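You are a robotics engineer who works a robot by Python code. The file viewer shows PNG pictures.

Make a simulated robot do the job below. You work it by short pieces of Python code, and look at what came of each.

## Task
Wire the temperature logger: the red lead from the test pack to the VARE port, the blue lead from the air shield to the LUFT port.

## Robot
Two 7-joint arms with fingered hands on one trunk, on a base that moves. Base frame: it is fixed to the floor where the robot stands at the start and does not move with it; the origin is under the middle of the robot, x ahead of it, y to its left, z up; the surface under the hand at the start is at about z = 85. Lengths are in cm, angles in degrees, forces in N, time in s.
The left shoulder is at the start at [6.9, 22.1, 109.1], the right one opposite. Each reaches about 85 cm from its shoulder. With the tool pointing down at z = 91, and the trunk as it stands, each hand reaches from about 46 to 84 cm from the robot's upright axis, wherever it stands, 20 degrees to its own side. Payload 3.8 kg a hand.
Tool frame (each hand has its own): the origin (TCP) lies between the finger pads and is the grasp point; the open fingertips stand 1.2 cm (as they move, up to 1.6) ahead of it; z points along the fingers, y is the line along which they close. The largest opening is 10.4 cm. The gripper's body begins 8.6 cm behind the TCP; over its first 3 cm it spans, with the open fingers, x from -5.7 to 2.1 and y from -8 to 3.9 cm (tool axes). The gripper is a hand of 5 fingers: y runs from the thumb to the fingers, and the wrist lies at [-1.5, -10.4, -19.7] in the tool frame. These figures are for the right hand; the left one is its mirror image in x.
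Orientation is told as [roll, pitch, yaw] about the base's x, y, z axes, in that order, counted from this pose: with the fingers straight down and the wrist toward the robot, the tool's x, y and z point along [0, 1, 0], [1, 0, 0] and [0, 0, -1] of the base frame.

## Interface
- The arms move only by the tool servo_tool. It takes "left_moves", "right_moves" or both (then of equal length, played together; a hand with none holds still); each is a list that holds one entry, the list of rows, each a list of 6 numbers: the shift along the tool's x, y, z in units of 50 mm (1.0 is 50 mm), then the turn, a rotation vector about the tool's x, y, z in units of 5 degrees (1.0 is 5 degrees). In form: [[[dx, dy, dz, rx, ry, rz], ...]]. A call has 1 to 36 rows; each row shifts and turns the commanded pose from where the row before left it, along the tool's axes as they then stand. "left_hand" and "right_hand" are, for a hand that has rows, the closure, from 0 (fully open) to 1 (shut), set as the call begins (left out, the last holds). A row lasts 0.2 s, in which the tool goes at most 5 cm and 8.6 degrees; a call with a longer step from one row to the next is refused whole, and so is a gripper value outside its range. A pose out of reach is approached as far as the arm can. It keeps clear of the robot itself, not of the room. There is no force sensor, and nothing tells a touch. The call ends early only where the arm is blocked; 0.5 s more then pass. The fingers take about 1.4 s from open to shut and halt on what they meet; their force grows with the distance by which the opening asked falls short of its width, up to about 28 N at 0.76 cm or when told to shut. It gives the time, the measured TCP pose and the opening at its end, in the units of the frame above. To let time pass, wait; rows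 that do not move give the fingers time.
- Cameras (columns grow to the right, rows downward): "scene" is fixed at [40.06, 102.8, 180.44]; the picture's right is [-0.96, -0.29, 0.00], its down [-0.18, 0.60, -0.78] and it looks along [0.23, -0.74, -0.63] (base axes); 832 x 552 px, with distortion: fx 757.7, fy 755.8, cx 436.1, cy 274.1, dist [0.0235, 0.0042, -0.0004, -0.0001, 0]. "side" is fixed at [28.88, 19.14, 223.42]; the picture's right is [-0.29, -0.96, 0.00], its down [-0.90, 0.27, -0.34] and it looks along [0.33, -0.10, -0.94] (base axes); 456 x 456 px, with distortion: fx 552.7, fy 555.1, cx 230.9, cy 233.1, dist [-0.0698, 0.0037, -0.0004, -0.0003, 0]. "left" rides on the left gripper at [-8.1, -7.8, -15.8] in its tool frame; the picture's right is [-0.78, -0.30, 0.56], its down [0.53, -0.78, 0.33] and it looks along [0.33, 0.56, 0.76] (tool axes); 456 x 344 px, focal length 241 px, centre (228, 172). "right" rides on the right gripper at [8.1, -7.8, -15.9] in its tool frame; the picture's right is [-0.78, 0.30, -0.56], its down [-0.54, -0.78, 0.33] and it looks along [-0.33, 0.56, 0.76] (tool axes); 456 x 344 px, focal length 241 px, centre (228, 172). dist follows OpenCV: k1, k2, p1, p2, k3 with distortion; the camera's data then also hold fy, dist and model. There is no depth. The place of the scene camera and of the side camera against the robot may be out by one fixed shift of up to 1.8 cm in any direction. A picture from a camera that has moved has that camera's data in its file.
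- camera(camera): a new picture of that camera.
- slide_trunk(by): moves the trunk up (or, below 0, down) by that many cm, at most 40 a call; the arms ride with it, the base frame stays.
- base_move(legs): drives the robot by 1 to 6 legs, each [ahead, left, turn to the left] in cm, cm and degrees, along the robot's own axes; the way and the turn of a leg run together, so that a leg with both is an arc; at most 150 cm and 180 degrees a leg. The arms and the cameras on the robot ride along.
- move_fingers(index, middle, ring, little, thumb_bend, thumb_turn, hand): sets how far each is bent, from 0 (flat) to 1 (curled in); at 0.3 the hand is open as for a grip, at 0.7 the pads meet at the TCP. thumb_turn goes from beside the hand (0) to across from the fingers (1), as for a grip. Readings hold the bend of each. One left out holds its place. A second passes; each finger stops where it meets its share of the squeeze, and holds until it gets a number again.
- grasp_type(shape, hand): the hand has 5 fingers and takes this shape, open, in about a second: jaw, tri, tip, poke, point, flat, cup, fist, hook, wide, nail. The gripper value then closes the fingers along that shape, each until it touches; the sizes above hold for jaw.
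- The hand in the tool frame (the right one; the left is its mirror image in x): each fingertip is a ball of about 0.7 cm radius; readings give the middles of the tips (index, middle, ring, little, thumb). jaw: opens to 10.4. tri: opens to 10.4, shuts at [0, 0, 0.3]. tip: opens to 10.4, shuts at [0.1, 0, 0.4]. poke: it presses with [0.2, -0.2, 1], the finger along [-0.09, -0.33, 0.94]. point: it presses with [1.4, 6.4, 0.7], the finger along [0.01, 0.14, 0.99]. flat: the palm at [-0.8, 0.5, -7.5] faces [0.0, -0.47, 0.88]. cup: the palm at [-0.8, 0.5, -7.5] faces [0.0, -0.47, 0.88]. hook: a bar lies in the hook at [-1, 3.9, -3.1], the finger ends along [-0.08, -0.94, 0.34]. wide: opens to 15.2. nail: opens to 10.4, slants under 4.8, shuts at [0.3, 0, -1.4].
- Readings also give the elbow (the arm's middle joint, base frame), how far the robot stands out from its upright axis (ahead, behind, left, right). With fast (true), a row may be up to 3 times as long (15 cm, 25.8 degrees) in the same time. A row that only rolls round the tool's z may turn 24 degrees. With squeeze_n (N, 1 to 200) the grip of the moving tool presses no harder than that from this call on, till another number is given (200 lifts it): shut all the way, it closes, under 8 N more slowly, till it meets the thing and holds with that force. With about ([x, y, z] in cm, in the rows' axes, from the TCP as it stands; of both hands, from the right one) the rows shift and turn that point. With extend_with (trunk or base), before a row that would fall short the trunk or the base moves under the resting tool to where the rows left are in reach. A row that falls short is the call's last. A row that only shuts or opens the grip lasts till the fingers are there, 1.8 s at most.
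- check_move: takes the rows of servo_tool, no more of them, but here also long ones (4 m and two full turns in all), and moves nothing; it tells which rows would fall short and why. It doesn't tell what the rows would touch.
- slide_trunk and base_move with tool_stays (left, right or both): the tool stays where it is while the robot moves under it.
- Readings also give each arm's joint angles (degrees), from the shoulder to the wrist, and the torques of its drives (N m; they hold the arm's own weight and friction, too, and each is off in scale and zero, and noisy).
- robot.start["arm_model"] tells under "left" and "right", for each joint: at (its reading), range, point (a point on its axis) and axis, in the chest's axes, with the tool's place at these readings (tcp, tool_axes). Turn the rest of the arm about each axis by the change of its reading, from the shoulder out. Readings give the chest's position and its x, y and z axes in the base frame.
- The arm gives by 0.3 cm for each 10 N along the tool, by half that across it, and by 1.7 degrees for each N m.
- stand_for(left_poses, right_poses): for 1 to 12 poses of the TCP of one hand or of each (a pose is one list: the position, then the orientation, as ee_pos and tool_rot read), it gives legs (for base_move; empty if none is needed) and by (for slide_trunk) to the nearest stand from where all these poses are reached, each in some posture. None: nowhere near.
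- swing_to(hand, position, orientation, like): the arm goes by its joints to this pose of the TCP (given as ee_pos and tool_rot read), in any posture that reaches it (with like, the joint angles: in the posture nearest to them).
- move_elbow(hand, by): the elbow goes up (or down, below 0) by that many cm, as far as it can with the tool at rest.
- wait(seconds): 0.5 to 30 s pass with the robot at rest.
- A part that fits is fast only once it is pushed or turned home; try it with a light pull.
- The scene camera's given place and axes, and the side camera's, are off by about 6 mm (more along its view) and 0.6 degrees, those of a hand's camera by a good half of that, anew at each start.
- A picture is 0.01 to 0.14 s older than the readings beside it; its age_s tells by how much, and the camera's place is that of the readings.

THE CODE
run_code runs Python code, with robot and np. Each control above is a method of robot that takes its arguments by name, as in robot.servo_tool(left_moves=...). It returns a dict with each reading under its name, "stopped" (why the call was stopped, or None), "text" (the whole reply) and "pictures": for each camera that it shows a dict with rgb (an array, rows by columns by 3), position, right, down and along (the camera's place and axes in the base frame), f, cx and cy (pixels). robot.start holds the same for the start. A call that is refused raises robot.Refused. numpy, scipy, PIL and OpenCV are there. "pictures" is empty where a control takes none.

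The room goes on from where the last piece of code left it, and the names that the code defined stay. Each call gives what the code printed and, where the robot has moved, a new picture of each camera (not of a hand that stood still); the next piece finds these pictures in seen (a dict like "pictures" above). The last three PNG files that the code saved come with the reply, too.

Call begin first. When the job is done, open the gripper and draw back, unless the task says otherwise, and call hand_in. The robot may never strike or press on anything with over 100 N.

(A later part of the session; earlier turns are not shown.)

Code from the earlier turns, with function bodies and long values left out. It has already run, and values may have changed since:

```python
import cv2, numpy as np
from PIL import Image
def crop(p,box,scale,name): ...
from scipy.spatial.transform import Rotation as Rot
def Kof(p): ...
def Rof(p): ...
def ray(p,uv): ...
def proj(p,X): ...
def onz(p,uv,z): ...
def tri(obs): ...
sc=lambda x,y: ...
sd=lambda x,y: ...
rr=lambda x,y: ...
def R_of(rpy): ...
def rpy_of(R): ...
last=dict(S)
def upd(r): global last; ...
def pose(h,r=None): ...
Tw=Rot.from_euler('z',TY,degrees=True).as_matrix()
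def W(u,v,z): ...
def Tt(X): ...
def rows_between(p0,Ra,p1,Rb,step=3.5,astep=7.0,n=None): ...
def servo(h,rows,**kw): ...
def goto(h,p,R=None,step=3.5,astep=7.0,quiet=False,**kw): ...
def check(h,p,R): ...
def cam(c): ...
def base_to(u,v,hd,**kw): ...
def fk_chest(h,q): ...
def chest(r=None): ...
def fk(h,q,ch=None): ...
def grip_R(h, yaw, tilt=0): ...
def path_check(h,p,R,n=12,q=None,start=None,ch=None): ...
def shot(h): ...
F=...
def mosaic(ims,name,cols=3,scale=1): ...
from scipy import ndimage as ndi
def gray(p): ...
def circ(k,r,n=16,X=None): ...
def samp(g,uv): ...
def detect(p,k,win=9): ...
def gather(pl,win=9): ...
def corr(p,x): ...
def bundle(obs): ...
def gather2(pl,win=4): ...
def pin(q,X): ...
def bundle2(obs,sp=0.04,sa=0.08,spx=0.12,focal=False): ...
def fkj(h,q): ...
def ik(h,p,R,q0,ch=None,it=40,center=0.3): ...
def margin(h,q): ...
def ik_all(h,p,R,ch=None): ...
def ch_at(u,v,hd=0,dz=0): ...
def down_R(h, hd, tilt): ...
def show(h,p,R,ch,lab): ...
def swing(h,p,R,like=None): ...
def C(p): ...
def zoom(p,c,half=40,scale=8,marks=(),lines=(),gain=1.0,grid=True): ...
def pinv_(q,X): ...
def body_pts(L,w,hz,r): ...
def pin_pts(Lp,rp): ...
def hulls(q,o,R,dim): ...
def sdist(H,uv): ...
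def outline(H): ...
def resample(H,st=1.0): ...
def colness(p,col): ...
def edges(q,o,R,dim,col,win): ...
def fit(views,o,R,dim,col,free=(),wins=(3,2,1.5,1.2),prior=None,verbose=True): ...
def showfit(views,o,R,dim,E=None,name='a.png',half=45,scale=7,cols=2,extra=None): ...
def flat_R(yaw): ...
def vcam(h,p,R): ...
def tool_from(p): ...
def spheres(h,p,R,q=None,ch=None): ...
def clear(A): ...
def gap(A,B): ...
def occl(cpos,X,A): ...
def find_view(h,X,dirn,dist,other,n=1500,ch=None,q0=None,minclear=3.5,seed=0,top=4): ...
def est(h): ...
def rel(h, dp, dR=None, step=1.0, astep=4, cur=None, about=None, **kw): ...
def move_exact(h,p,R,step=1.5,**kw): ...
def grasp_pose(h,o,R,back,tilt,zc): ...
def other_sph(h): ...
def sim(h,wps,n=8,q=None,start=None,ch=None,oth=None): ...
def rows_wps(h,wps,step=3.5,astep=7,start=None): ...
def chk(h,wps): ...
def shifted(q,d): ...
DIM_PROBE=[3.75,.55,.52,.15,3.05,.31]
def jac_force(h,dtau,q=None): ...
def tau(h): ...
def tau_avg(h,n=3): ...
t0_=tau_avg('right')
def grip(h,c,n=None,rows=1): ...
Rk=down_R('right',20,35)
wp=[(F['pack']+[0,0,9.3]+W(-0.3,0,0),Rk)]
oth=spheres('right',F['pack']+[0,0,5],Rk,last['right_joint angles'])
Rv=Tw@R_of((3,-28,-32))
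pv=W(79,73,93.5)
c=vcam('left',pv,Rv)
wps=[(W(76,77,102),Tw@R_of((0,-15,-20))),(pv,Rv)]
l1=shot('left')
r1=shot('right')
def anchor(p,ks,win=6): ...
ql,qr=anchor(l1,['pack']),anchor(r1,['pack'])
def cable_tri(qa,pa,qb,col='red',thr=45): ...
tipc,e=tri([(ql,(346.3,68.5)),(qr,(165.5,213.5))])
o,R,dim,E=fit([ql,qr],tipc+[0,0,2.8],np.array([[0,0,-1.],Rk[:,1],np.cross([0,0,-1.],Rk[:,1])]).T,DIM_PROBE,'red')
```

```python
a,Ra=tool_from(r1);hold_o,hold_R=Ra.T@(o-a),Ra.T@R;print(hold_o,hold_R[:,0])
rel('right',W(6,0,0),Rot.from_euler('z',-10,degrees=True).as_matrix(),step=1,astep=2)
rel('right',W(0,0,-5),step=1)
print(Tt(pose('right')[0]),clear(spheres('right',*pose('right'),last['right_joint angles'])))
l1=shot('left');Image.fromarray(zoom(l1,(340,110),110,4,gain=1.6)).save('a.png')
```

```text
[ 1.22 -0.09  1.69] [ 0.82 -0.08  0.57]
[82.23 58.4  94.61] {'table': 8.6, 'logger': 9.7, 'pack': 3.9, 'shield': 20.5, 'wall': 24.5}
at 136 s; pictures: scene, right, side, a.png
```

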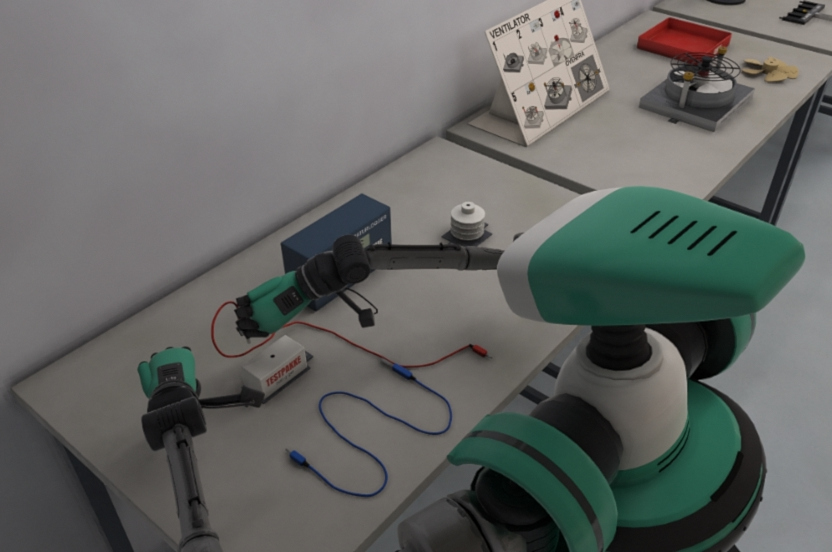

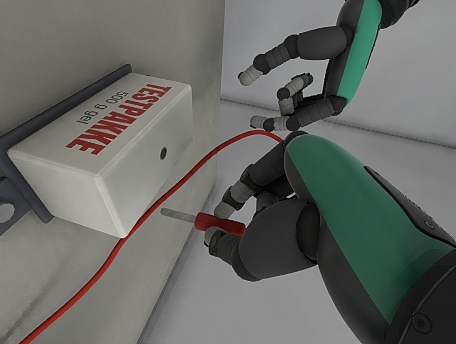

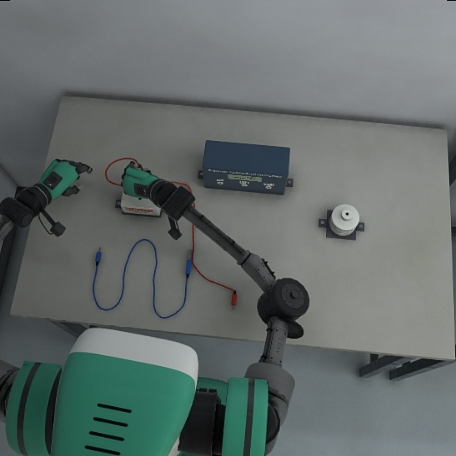

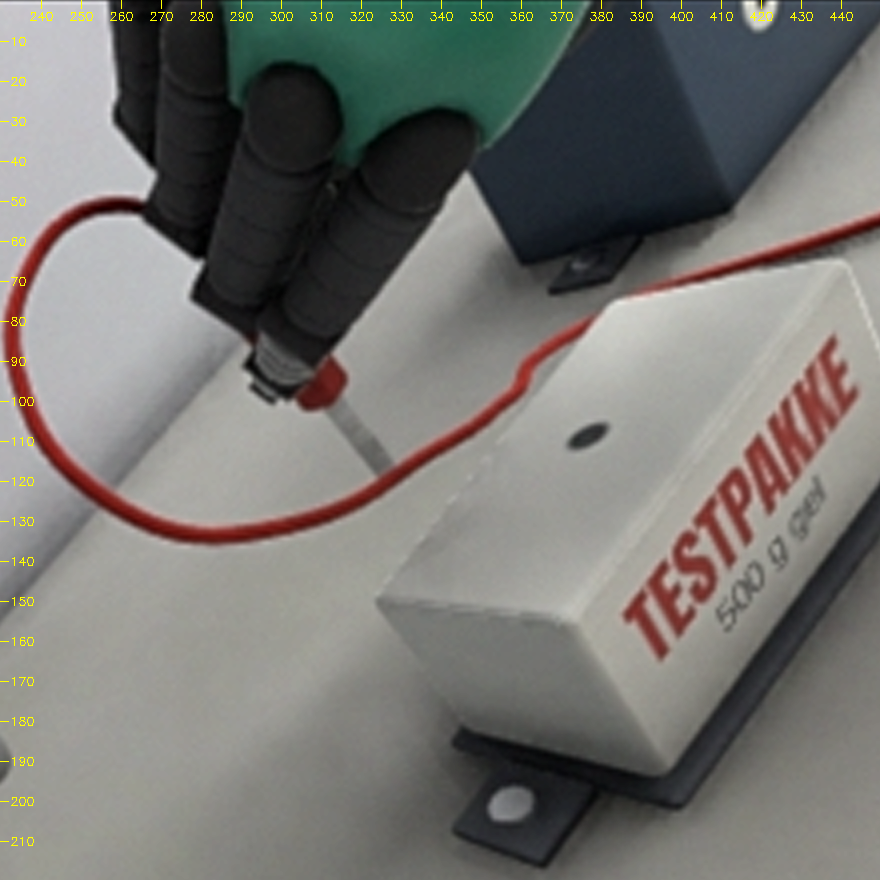

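```python
def align_R(Rn,hR,axis):
    return Rot.align_vectors([axis],[Rn@hR[:,0]])[0].as_matrix()@Rn
DN=np.array([0,0,-1.])
def tip_pose(X,Rt,Lp): return X-Rt@(hold_o+hold_R[:,0]*Lp)
Ri=align_R(down_R('right',-3,35),hold_R,DN)
p_a=tip_pose(F['pack']+W(6,0,1.2),Ri,3.05);p_b=tip_pose(F['pack']+W(0,0,1.2),Ri,3.05)
sim('right',[(p_a,Ri),(p_b,Ri),(p_b-[0,0,4.3],Ri)])
move_exact('right',p_a,Ri,step=0.7)
r1=move_exact('right',p_b,Ri,step=0.7)
l1=shot('left')
mosaic([zoom(l1,proj(C(l1),F['pack']+[0,0,2]),70,4,gain=1.6),zoom(r1,proj(C(r1),F['pack']+[0,0,2]),70,4,gain=1.2)],'a.png',2)
```

```text
sim [81.62 58.41 96.66] ikerr 0.00 margin 37 |q6| 41 gap 6.5 {'table': 8.8, 'logger': 9.8, 'pack': 4.2, 'shield': 20.4, 'wall': 24.6} [ 83.  14. -69.  85.  38. -44. -30.]
  sim [75.62 58.41 96.66] ikerr 0.00 margin 38 |q6| 45 gap 6.7 {'table': 9.1, 'logger': 11.4, 'pack': 5.1, 'shield': 20.0, 'wall': 26.0} [ 82.  20. -72. 100.  32. -51. -19.]
  sim [75.62 58.41 92.36] ikerr 0.00 margin 43 |q6| 47 gap 8.9 {'table': 6.2, 'logger': 14.5, 'pack': 0.8, 'shield': 19.9, 'wall': 31.2} [ 79.  20. -75.  99.  26. -47. -16.]
right cam-pose [81.46 58.41 96.77] err [-0.17  0.    0.11] ang [-0.06 -0.08  0.1 ] ee err [-0.17  0.03 -0.02]
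right cam-pose [75.91 58.33 96.64] err [ 0.28 -0.07 -0.02] ang [-0.27 -0.09  0.12] ee err [ 0.16 -0.18 -0.03]
at 140 s; pictures: scene, right, side, a.png
```

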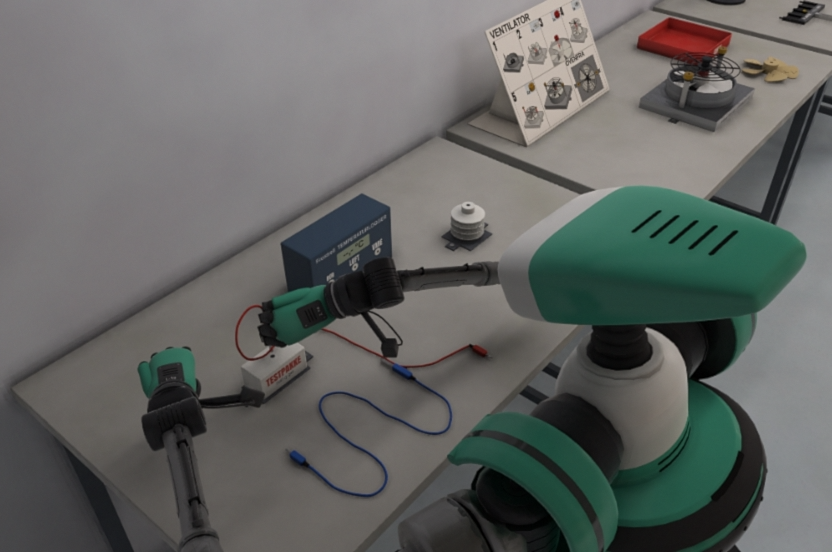

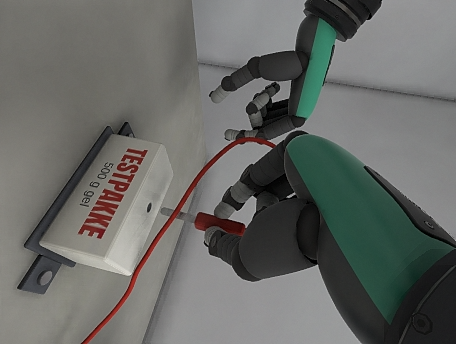

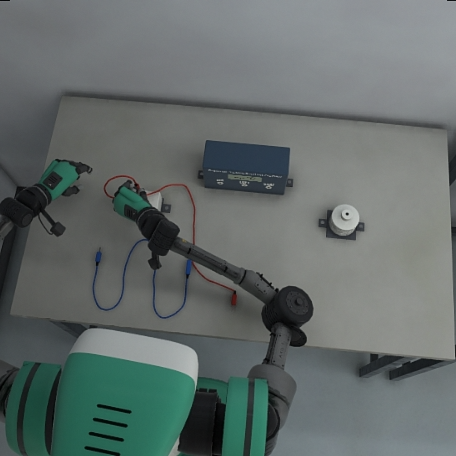

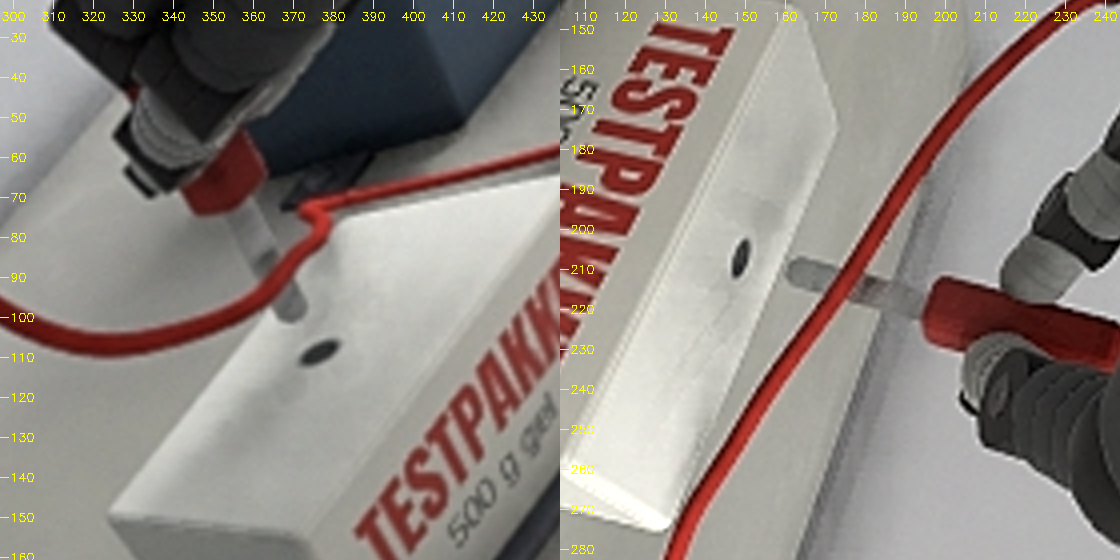

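```python
Ri=align_R(down_R('right',20,35),hold_R,DN)
p_a=tip_pose(F['pack']+W(-8,-1,1.0),Ri,3.05)
sim('right',[(p_a,Ri),(p_a-[0,0,3],Ri)])
move_exact('right',p_a,Ri,step=0.7)
rel('right',[0,0,-3],step=0.7)
l1=shot('left');Image.fromarray(zoom(l1,(346,130),110,4,gain=1.6)).save('a.png')
```

```text
sim [67.69 57.14 96.46] ikerr 0.00 margin 31 |q6| 39 gap 9.8 {'table': 6.6, 'logger': 14.6, 'pack': 5.0, 'shield': 20.1, 'wall': 32.1} [ 79.  33. -70. 113.  60. -39. -47.]
  sim [67.69 57.14 93.46] ikerr 0.00 margin 31 |q6| 37 gap 11.1 {'table': 7.3, 'logger': 17.7, 'pack': 5.2, 'shield': 20.9, 'wall': 38.8} [ 76.  34. -71. 113.  57. -37. -48.]
right cam-pose [67.6  57.22 96.38] err [-0.09  0.08 -0.08] ang [ 0.15  0.13 -0.09] ee err [-0.23  0.08 -0.04]
at 144 s; pictures: scene, right, side, a.png
```

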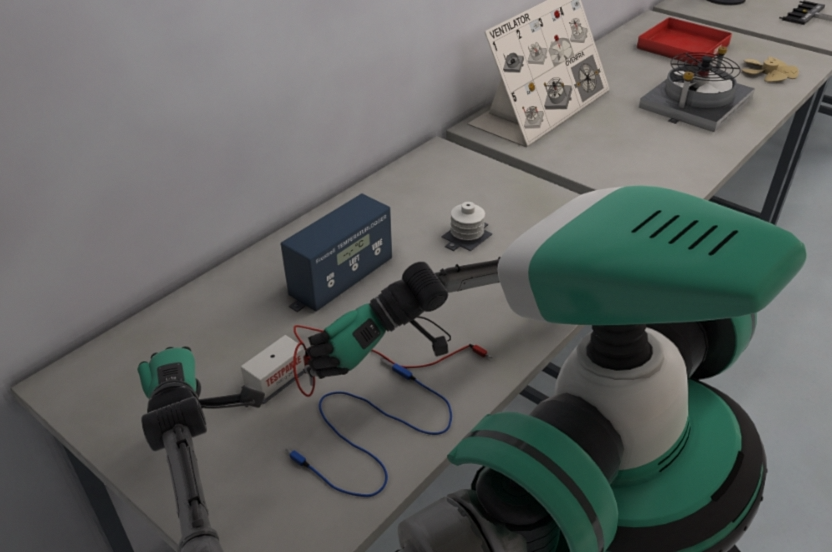

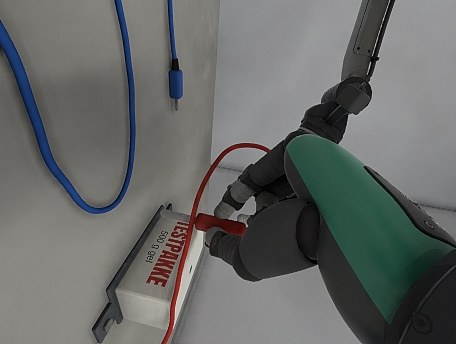

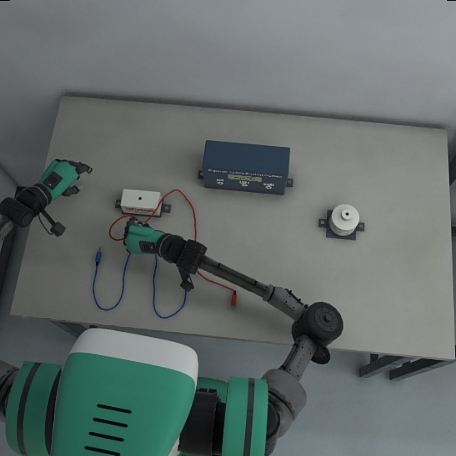

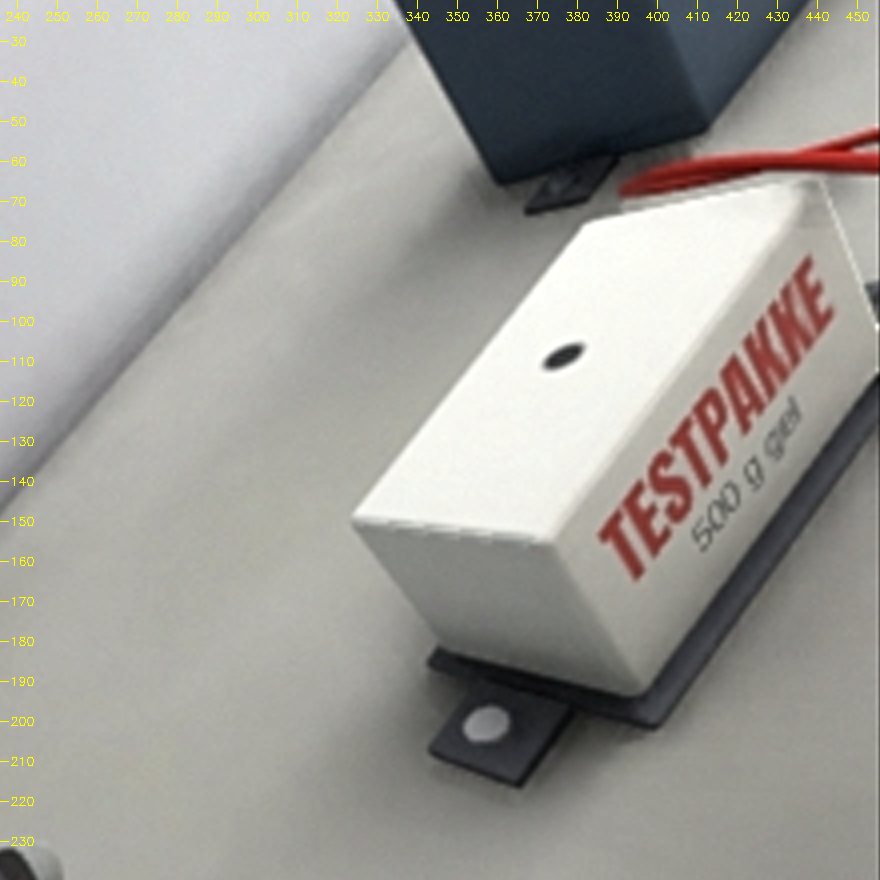

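```python
p_a=tip_pose(F['pack']+W(-19,0,1.5),Ri,3.05)
sim('right',[(p_a,Ri)])
move_exact('right',p_a,Ri,step=0.8)
print(Tt(last['right_elbow']))
sh=cam('side');Image.fromarray(zoom(sh,(175,250),80,6,gain=1.3)).save('a.png')
```

```text
sim [56.69 58.14 96.96] ikerr 0.00 margin 11 |q6| 40 gap 10.8 {'table': 5.6, 'logger': 19.1, 'pack': 6.7, 'shield': 21.4, 'wall': 40.3} [ 72.  33. -67. 133.  42. -52. -29.]
right cam-pose [56.63 58.25 96.83] err [-0.06  0.11 -0.13] ang [ 0.17  0.23 -0.13] ee err [-0.03  0.01 -0.06]
[44.16 11.58 96.66]
at 147 s; pictures: scene, right, side, a.png
```

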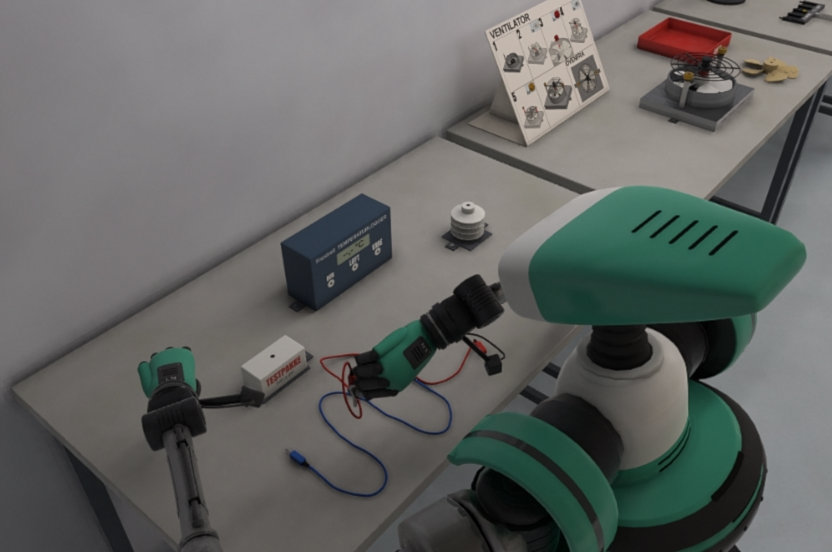

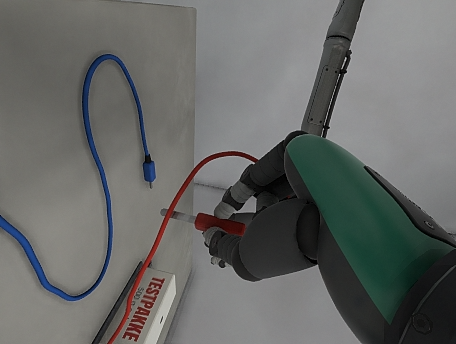

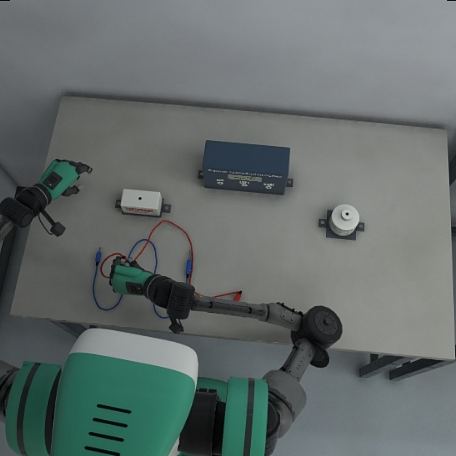

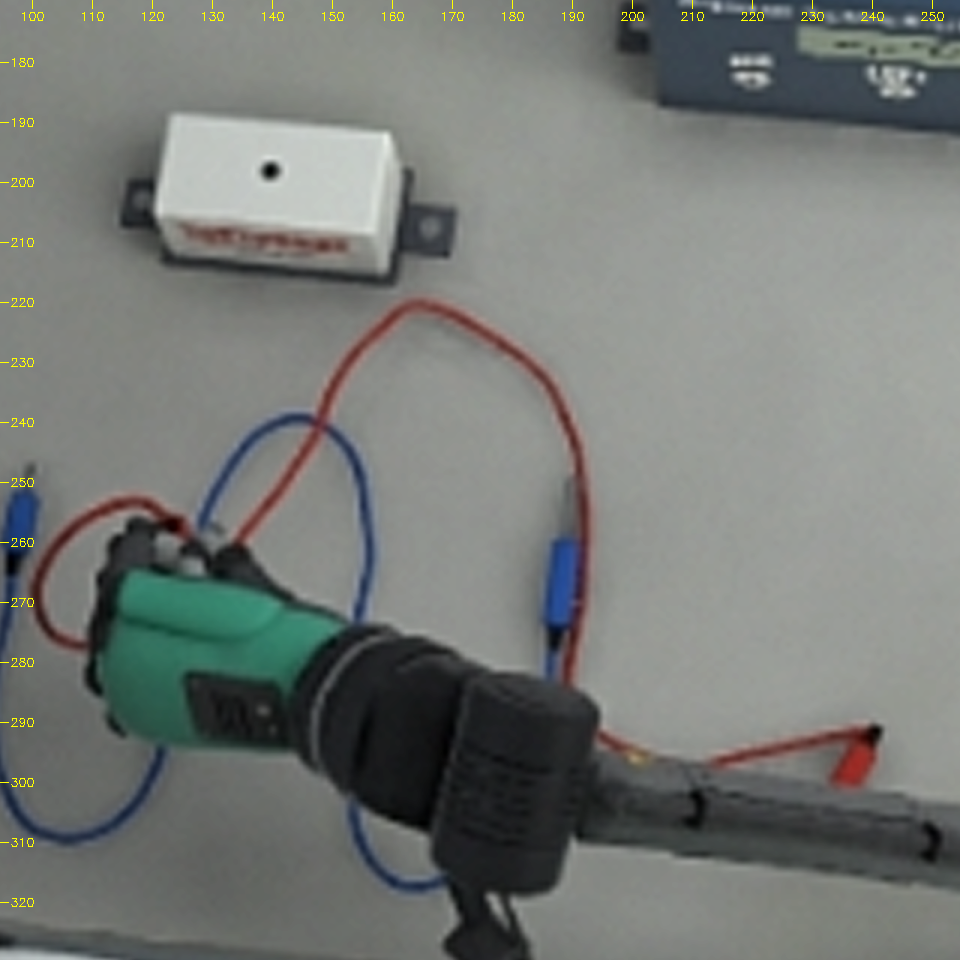

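```python
upd(robot.move_elbow(hand='right',by=4));print(Tt(last['right_elbow']))
p_b=tip_pose(F['pack']+W(0,0,1.2),Ri,3.05)
r1=move_exact('right',p_b,Ri,step=0.8)
l1=shot('left')
mosaic([zoom(l1,proj(C(l1),F['pack']+[0,0,2]),70,4,gain=1.6),zoom(r1,proj(C(r1),F['pack']+[0,0,2]),70,4,gain=1.2)],'a.png',2)
```

```text
[ 45.54   9.87 100.61]
right cam-pose [75.88 58.24 97.11] err [0.19 0.11 0.46] ang [ 0.12 -0.43 -0.05] ee err [0.08 0.04 0.43]
at 154 s; pictures: scene, right, side, a.png
```

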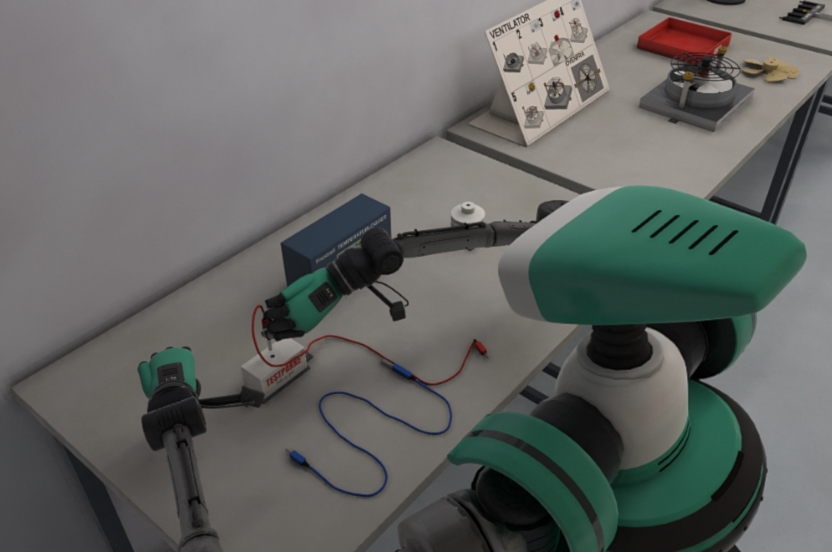

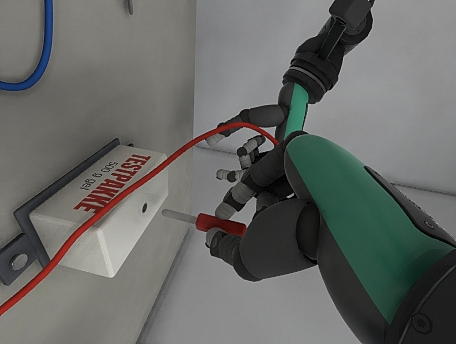

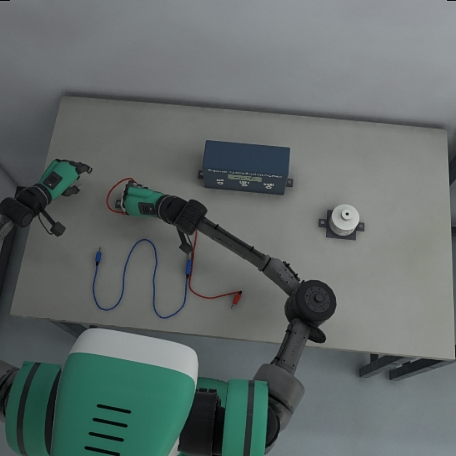

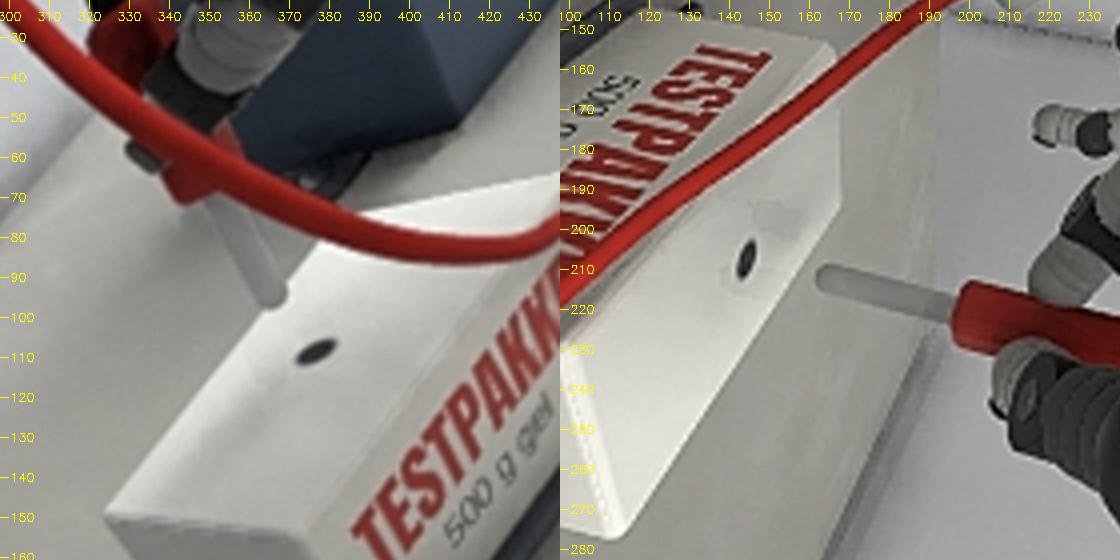

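```python
def measure(h,ks,dim,col,axis,ks2=None,wins=(3,2,1.5,1.2),name='a.png',half=45,scale=7,rad=0.4):
    global hold_o,hold_R
    o_='left' if h=='right' else 'right'
    pw,pv_=shot(h),shot(o_);qw,qv=anchor(pw,ks),anchor(pv_,ks2 or ks);a,Ra=tool_from(pw)
    o0,R0_=a+Ra@hold_o,Ra@hold_R
    o,R,d,E=fit([qw,qv],o0,R0_,dim,col,wins=wins)
    X=F[ks[0]];tip=o+R[:,0]*dim[4];hit=tip+R[:,0]*((X-tip)@axis)/(R[:,0]@axis)
    print('tip-hole',Tt(tip-X),'axis',Tt(R[:,0]).round(3),'axis hits at',Tt(hit-X),'| in hand',Ra.T@(o-a),(Ra.T@R[:,0]).round(3))
    ims=[zoom(q,pinv_(q,tip[None])[0],half,scale,marks=np.vstack(e),lines=[outline(H) for H in hulls(q,o,R,dim)]+[pinv_(q,np.array([tip,hit])),pinv_(q,circ(ks[0],rad,24)[list(range(24))+[0]])],gain=1.5 if q['hand']=='left' else 1.1) for q,e in zip([qw,qv],E)]
    mosaic(ims,name,2)
    return dict(o=o,R=R,tip=tip,a=a,Ra=Ra,qw=qw,qv=qv,X=X)
m=measure('right',['pack'],DIM_PROBE,'red',DN)
```

```text
right anchor shift [-0.49 -0.27]
left anchor shift [-1.04 -0.12]
fit med|res| 0.18 [[69, 72], [50, 31]]
tip-hole [0.12 0.12 1.51] axis [-0.01  0.03 -1.  ] axis hits at [0.1  0.16 0.  ] | in hand [ 1.38 -0.15  1.72] [ 0.83 -0.05  0.56]
at 154 s; pictures: a.png
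```

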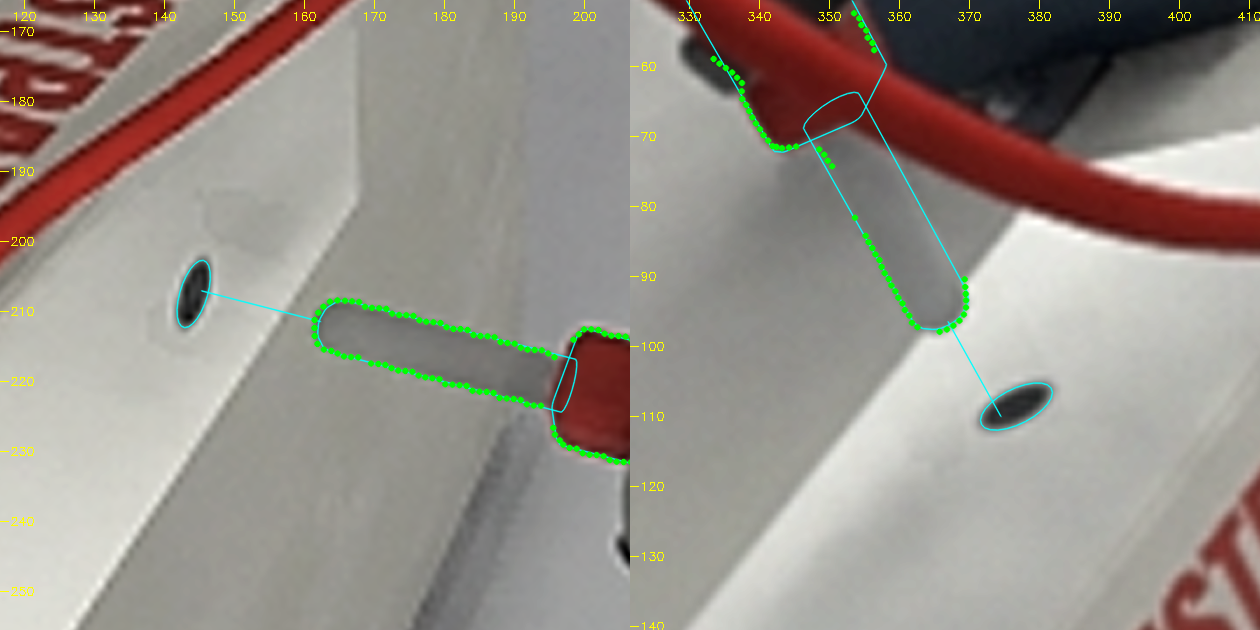

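```python
def correct(h,m,axis,stand,gain_ang=1.0,step=0.5):
    global hold_o,hold_R
    hold_o,hold_R=m['Ra'].T@(m['o']-m['a']),m['Ra'].T@m['R']
    rv=Rot.align_vectors([axis],[m['R'][:,0]])[0].as_rotvec()*gain_ang
    rel(h,m['X']-axis*stand-m['tip'],Rot.from_rotvec(rv).as_matrix(),step=step,astep=1.5,cur=(m['a'],m['Ra']),about=m['tip'])
    upd(robot.wait(seconds=0.5))
correct('right',m,DN,0.45,0.7)
m=measure('right',['pack'],DIM_PROBE,'red',DN)
```

```text
right anchor shift [-0.53 -1.43]
left anchor shift [-1.03 -0.13]
fit med|res| 0.17 [[70, 68], [53, 41]]
tip-hole [-0.15 -0.1   0.53] axis [-0.01  0.03 -1.  ] axis hits at [-0.15 -0.08  0.  ] | in hand [ 1.32 -0.18  1.78] [ 0.83 -0.03  0.56]
at 156 s; pictures: scene, right, side, a.png
```

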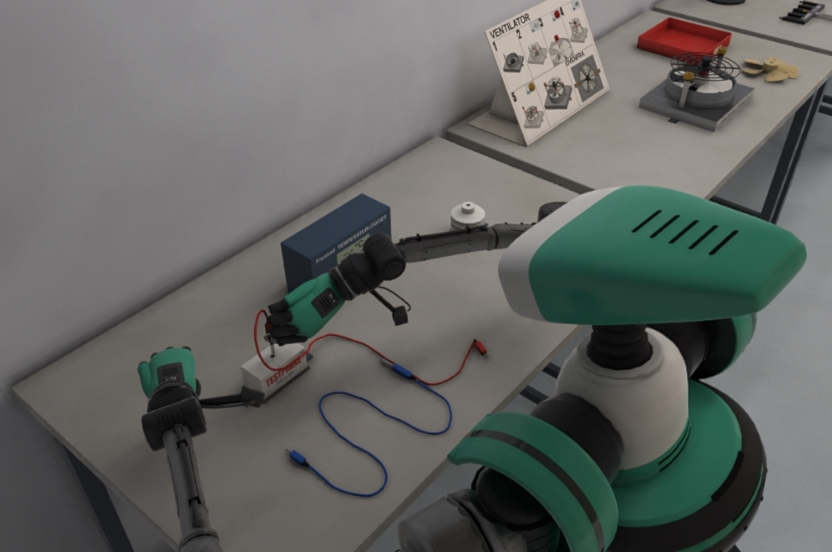

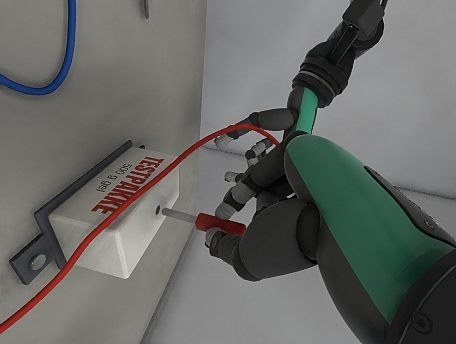

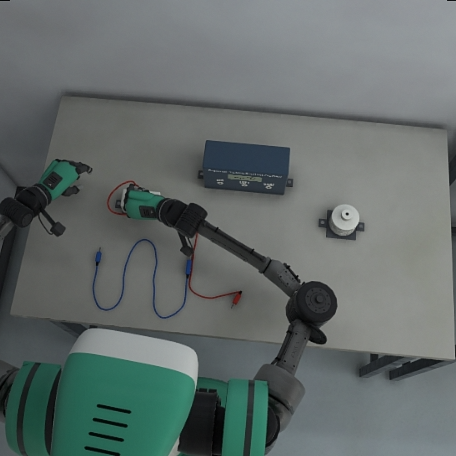

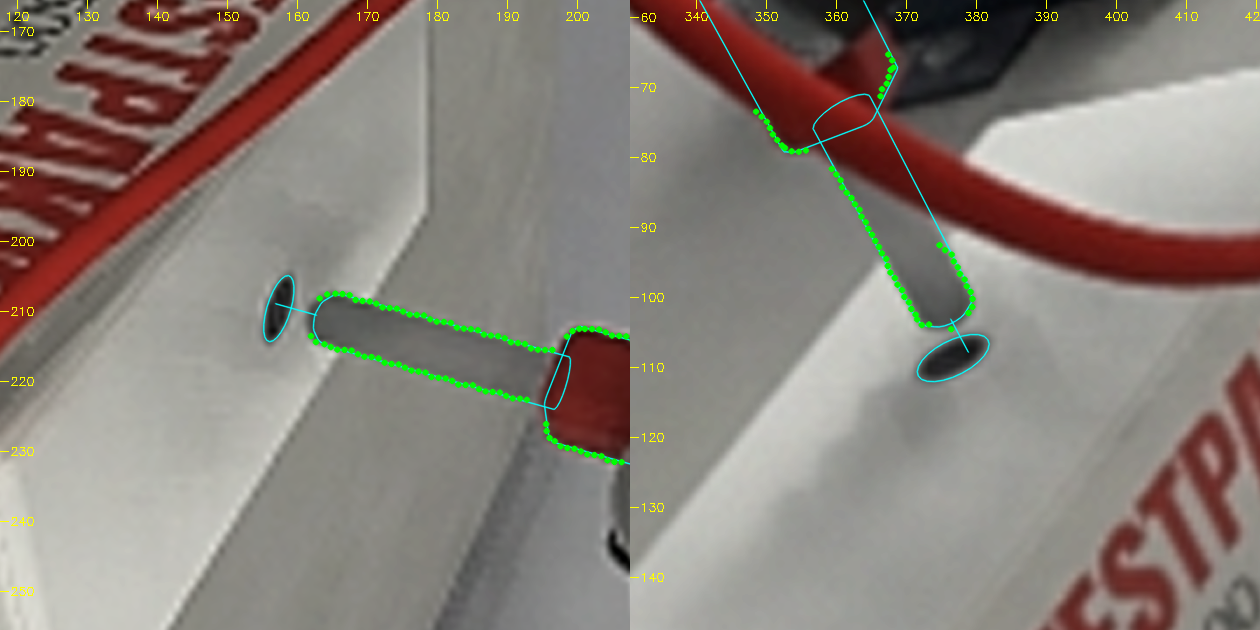

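```python
for i in range(3):
    correct('right',m,DN,0.4,0.5 if i==0 else 0)
    m=measure('right',['pack'],DIM_PROBE,'red',DN,half=30,scale=10)
    if np.linalg.norm((m['tip']-m['X'])[:2])<0.045: break
print(last['right_width'],last['right_fingertips'][0],last['right_fingertips'][4])
```

```text
right anchor shift [-0.48 -2.43]
left anchor shift [-1.3  -0.25]
fit med|res| 0.15 [[72, 69], [47, 28]]
tip-hole [-0.01 -0.    0.37] axis [-0.    0.01 -1.  ] axis hits at [-0.01  0.    0.  ] | in hand [ 1.31 -0.27  1.75] [ 0.83 -0.03  0.56]
0.87 [0.08, 0.97, 0.42] [0.08, -1.42, 0.37]
at 157 s; pictures: scene, side, a.png
```

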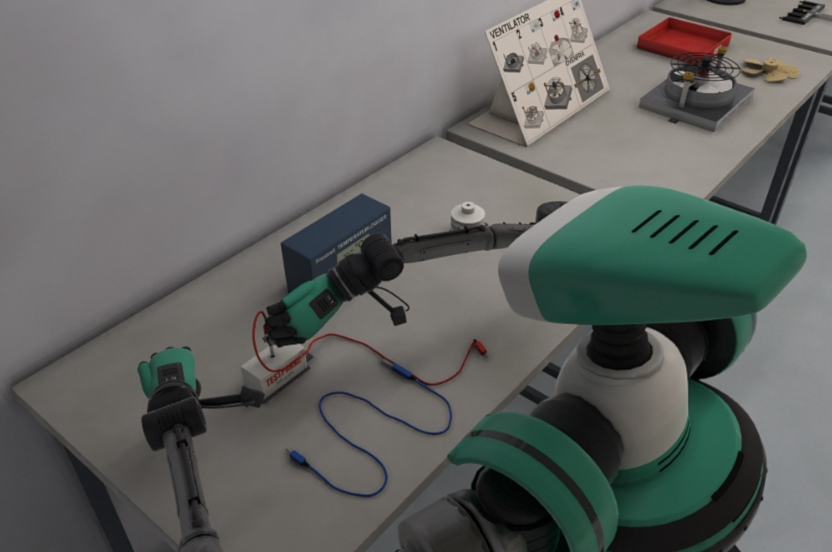

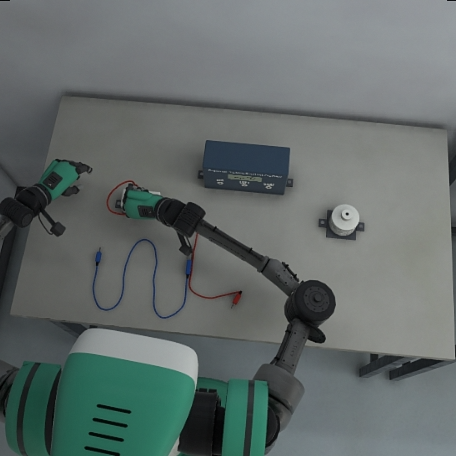

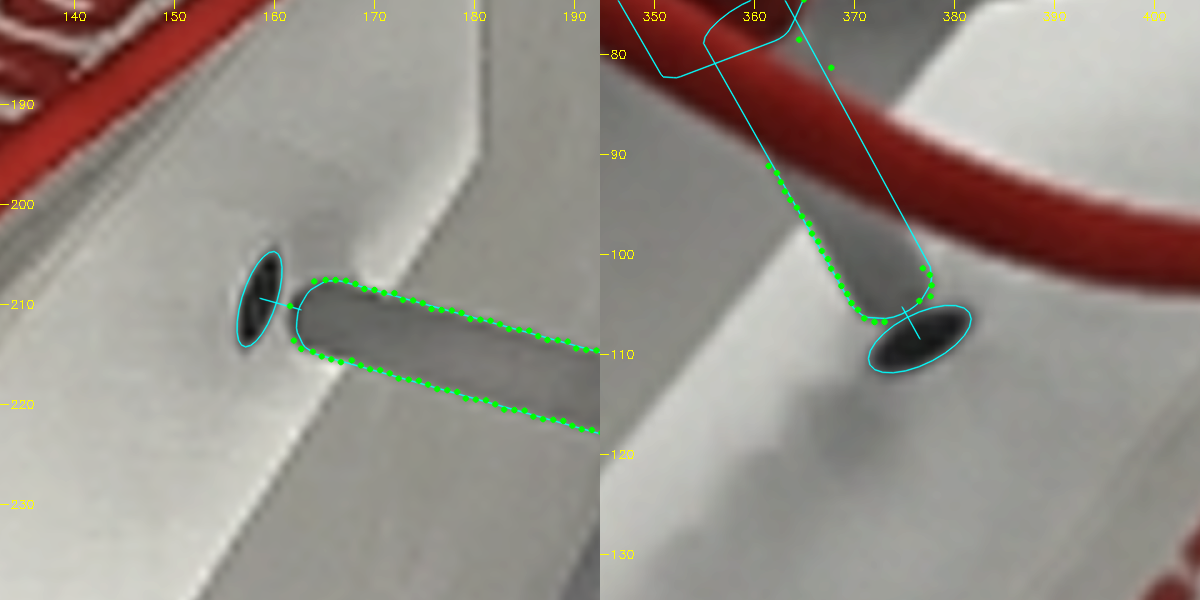

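```python
def inhand(p,col,box):
    x0,y0,x1,y1=box;c=colness(p,col)[y0:y1,x0:x1];w=np.clip((c-20)/20,0,1);ys,xs=np.mgrid[y0:y1,x0:x1]
    return np.array([(w*xs).sum()/w.sum(),(w*ys).sum()/w.sum(),w.sum()])
def push(h,axis,steps,lim,col,box,cur):
    global depth
    ims=[]
    for d in steps:
        rel(h,axis*d,cur=cur,step=0.25);depth+=d;Fv=jac_force(h,tau_avg(h,2)-t0_);p,a,Ra=est(h)
        print('cmd %.2f'%depth,'moved',Tt(a-cur[0]),'F',Fv.round(1),'blob',inhand(p,col,box),last[h+'_width']);ims.append(p)
        if np.linalg.norm(Fv)>lim or last.get('stopped'): break
    return ims
t0_=tau_avg('right');depth=0;cur=(m['a'],m['Ra']);BOX=(185,203,250,240)
print(inhand(m['qw'],'red',BOX))
ims=push('right',DN,[0.3]*5,5,'red',BOX,cur)
l1=shot('left')
mosaic([zoom(ims[-1],(190,215),45,7,gain=1.1),zoom(l1,(370,95),45,7,gain=1.5)],'a.png',2)
```

```text
[218.65 224.36 610.7 ]
cmd 0.30 moved [ 0.01 -0.23 -0.39] F [ 0.5  0.3 -0.3] blob [218.63 224.34 603.18] 0.87
cmd 0.60 moved [ 0.1  -0.24 -0.56] F [ 0.3  0.4 -0.2] blob [218.67 224.34 602.77] 0.87
cmd 0.90 moved [ 0.05 -0.17 -0.93] F [ 0.5  0.8 -0.2] blob [218.66 223.99 589.2 ] 0.8
cmd 1.20 moved [ 0.1  -0.28 -1.21] F [ 0.8  1.  -0.1] blob [218.59 223.96 578.98] 0.8
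cmd 1.50 moved [ 0.02 -0.24 -1.55] F [0.5 0.8 1.2] blob [219.51 224.21 591.2 ] 0.86
at 167 s; pictures: scene, right, side, a.png
```

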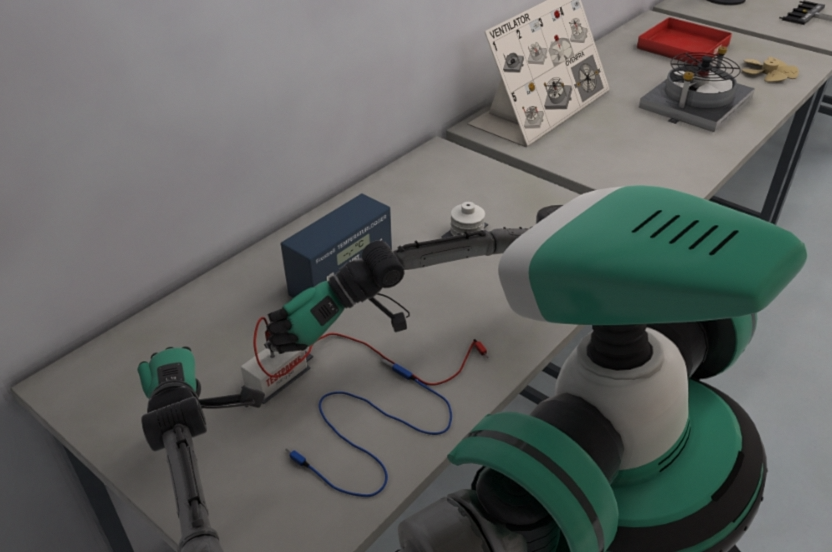

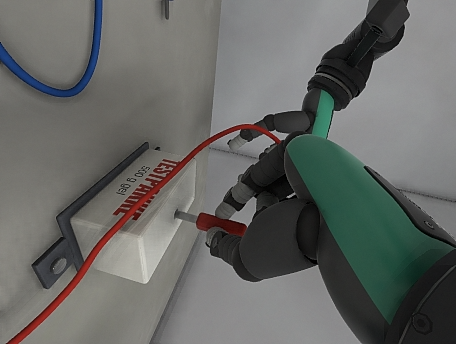

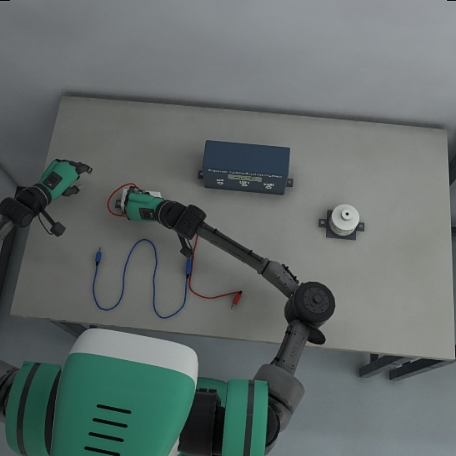

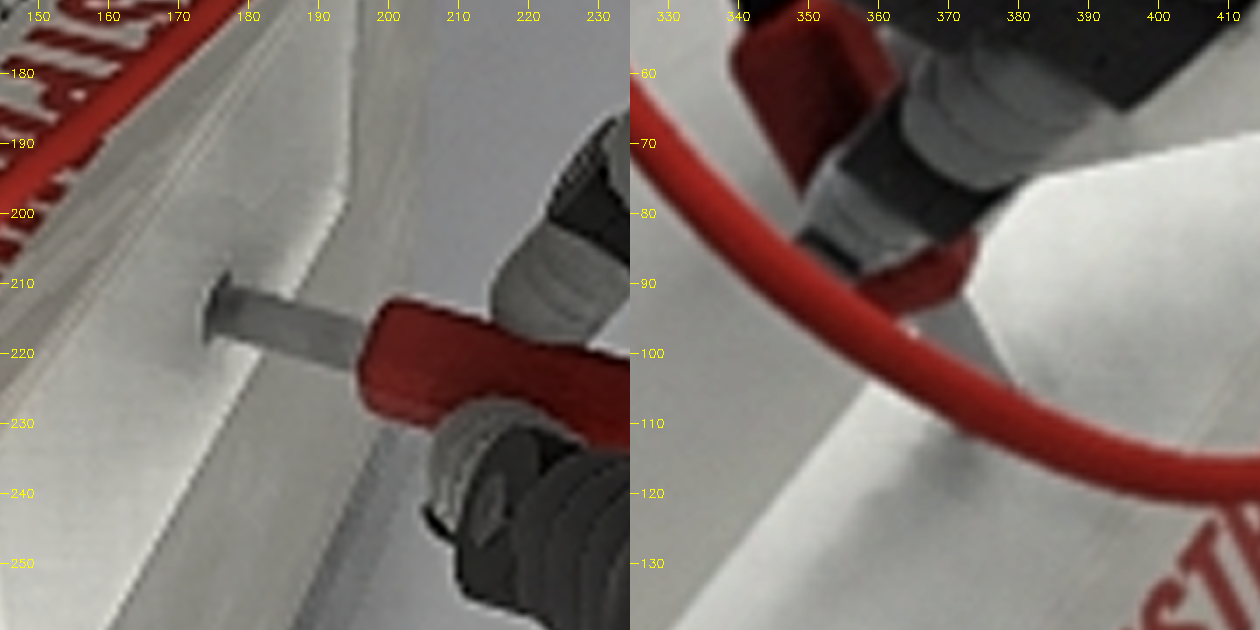

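```python
ims=push('right',DN,[0.3]*6+[0.2]*2,10,'red',BOX,cur)
l1=shot('left')
mosaic([zoom(ims[-1],(200,215),45,7,gain=1.1),zoom(l1,(370,95),45,7,gain=1.5)],'a.png',2)
```

```text
cmd 1.80 moved [ 0.14 -0.35 -1.76] F [0.5 1.  2. ] blob [219.19 222.76 512.58] 0.69
cmd 2.10 moved [ 0.04 -0.15 -2.04] F [-0.1 -0.7 -1.9] blob [219.03 223.93 547.45] 0.79
cmd 2.40 moved [-0.1  -0.33 -2.33] F [1.3 2.8 2.5] blob [219.75 223.29 501.8 ] 0.67
cmd 2.70 moved [ 0.03 -0.24 -2.3 ] F [1.4 2.9 4.8] blob [219.98 223.16 473.9 ] 0.67
cmd 3.00 moved [ 0.06 -0.23 -2.53] F [0.7 1.  6.3] blob [220.42 223.41 480.6 ] 0.68
cmd 3.30 moved [-0.   -0.35 -2.88] F [0.1 1.  5.2] blob [220.22 223.21 497.48] 0.68
cmd 3.50 moved [ 0.03 -0.22 -3.11] F [0.9 0.7 4.9] blob [220.46 223.32 495.77] 0.68
cmd 3.70 moved [ 0.01 -0.14 -3.14] F [1.  1.5 5. ] blob [220.82 223.35 474.07] 0.67
at 181 s; pictures: scene, right, side, a.png
```

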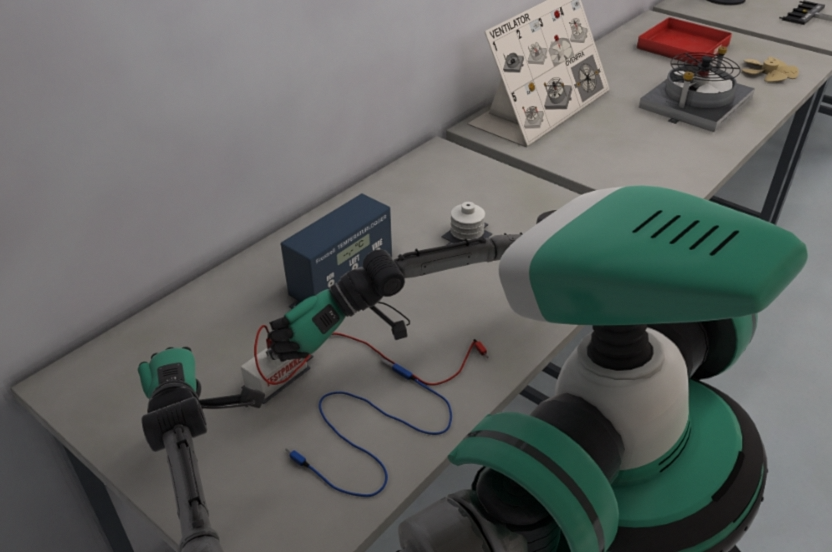

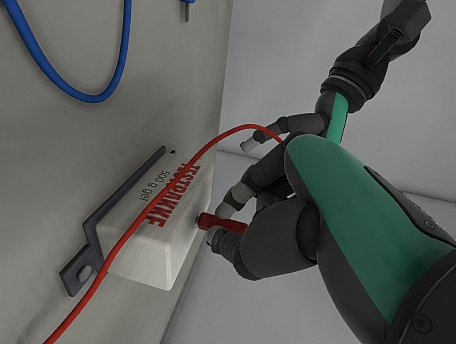

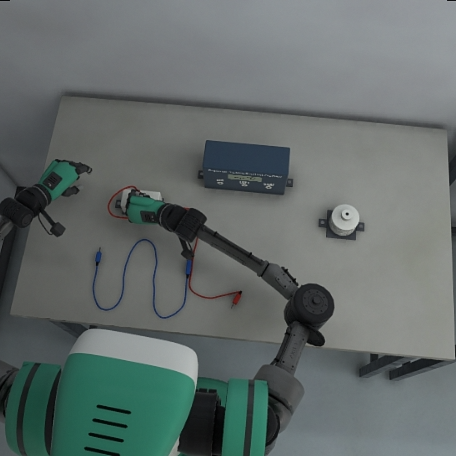

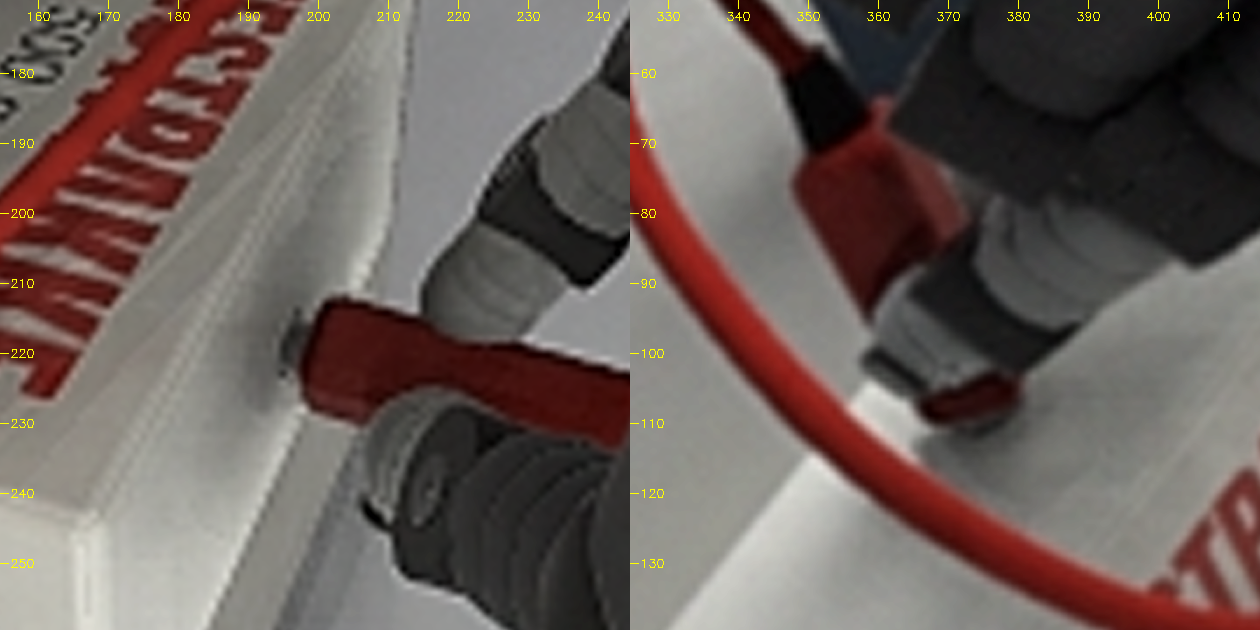

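```python
ims=push('right',DN,[0.2]*4,11,'red',BOX,cur)
l1=shot('left')
mosaic([zoom(p,(205,220),25,8,gain=1.2) for p in ims]+[zoom(l1,(370,100),25,8,gain=1.5)],'a.png',3)
```

```text
cmd 3.90 moved [-0.02 -0.26 -3.34] F [1.8 1.3 5.3] blob [221.05 223.33 457.15] 0.66
cmd 4.10 moved [ 0.08 -0.26 -3.41] F [2.1 2.8 8.2] blob [221.52 223.37 453.2 ] 0.67
cmd 4.30 moved [ 0.07 -0.26 -3.43] F [1.5 1.7 9.9] blob [221.64 223.42 441.15] 0.67
cmd 4.50 moved [-0.24 -0.2  -3.5 ] F [ 2.9  3.1 11. ] blob [223.1  223.78 385.82] 0.66
at 187 s; pictures: scene, right, side, a.png
```

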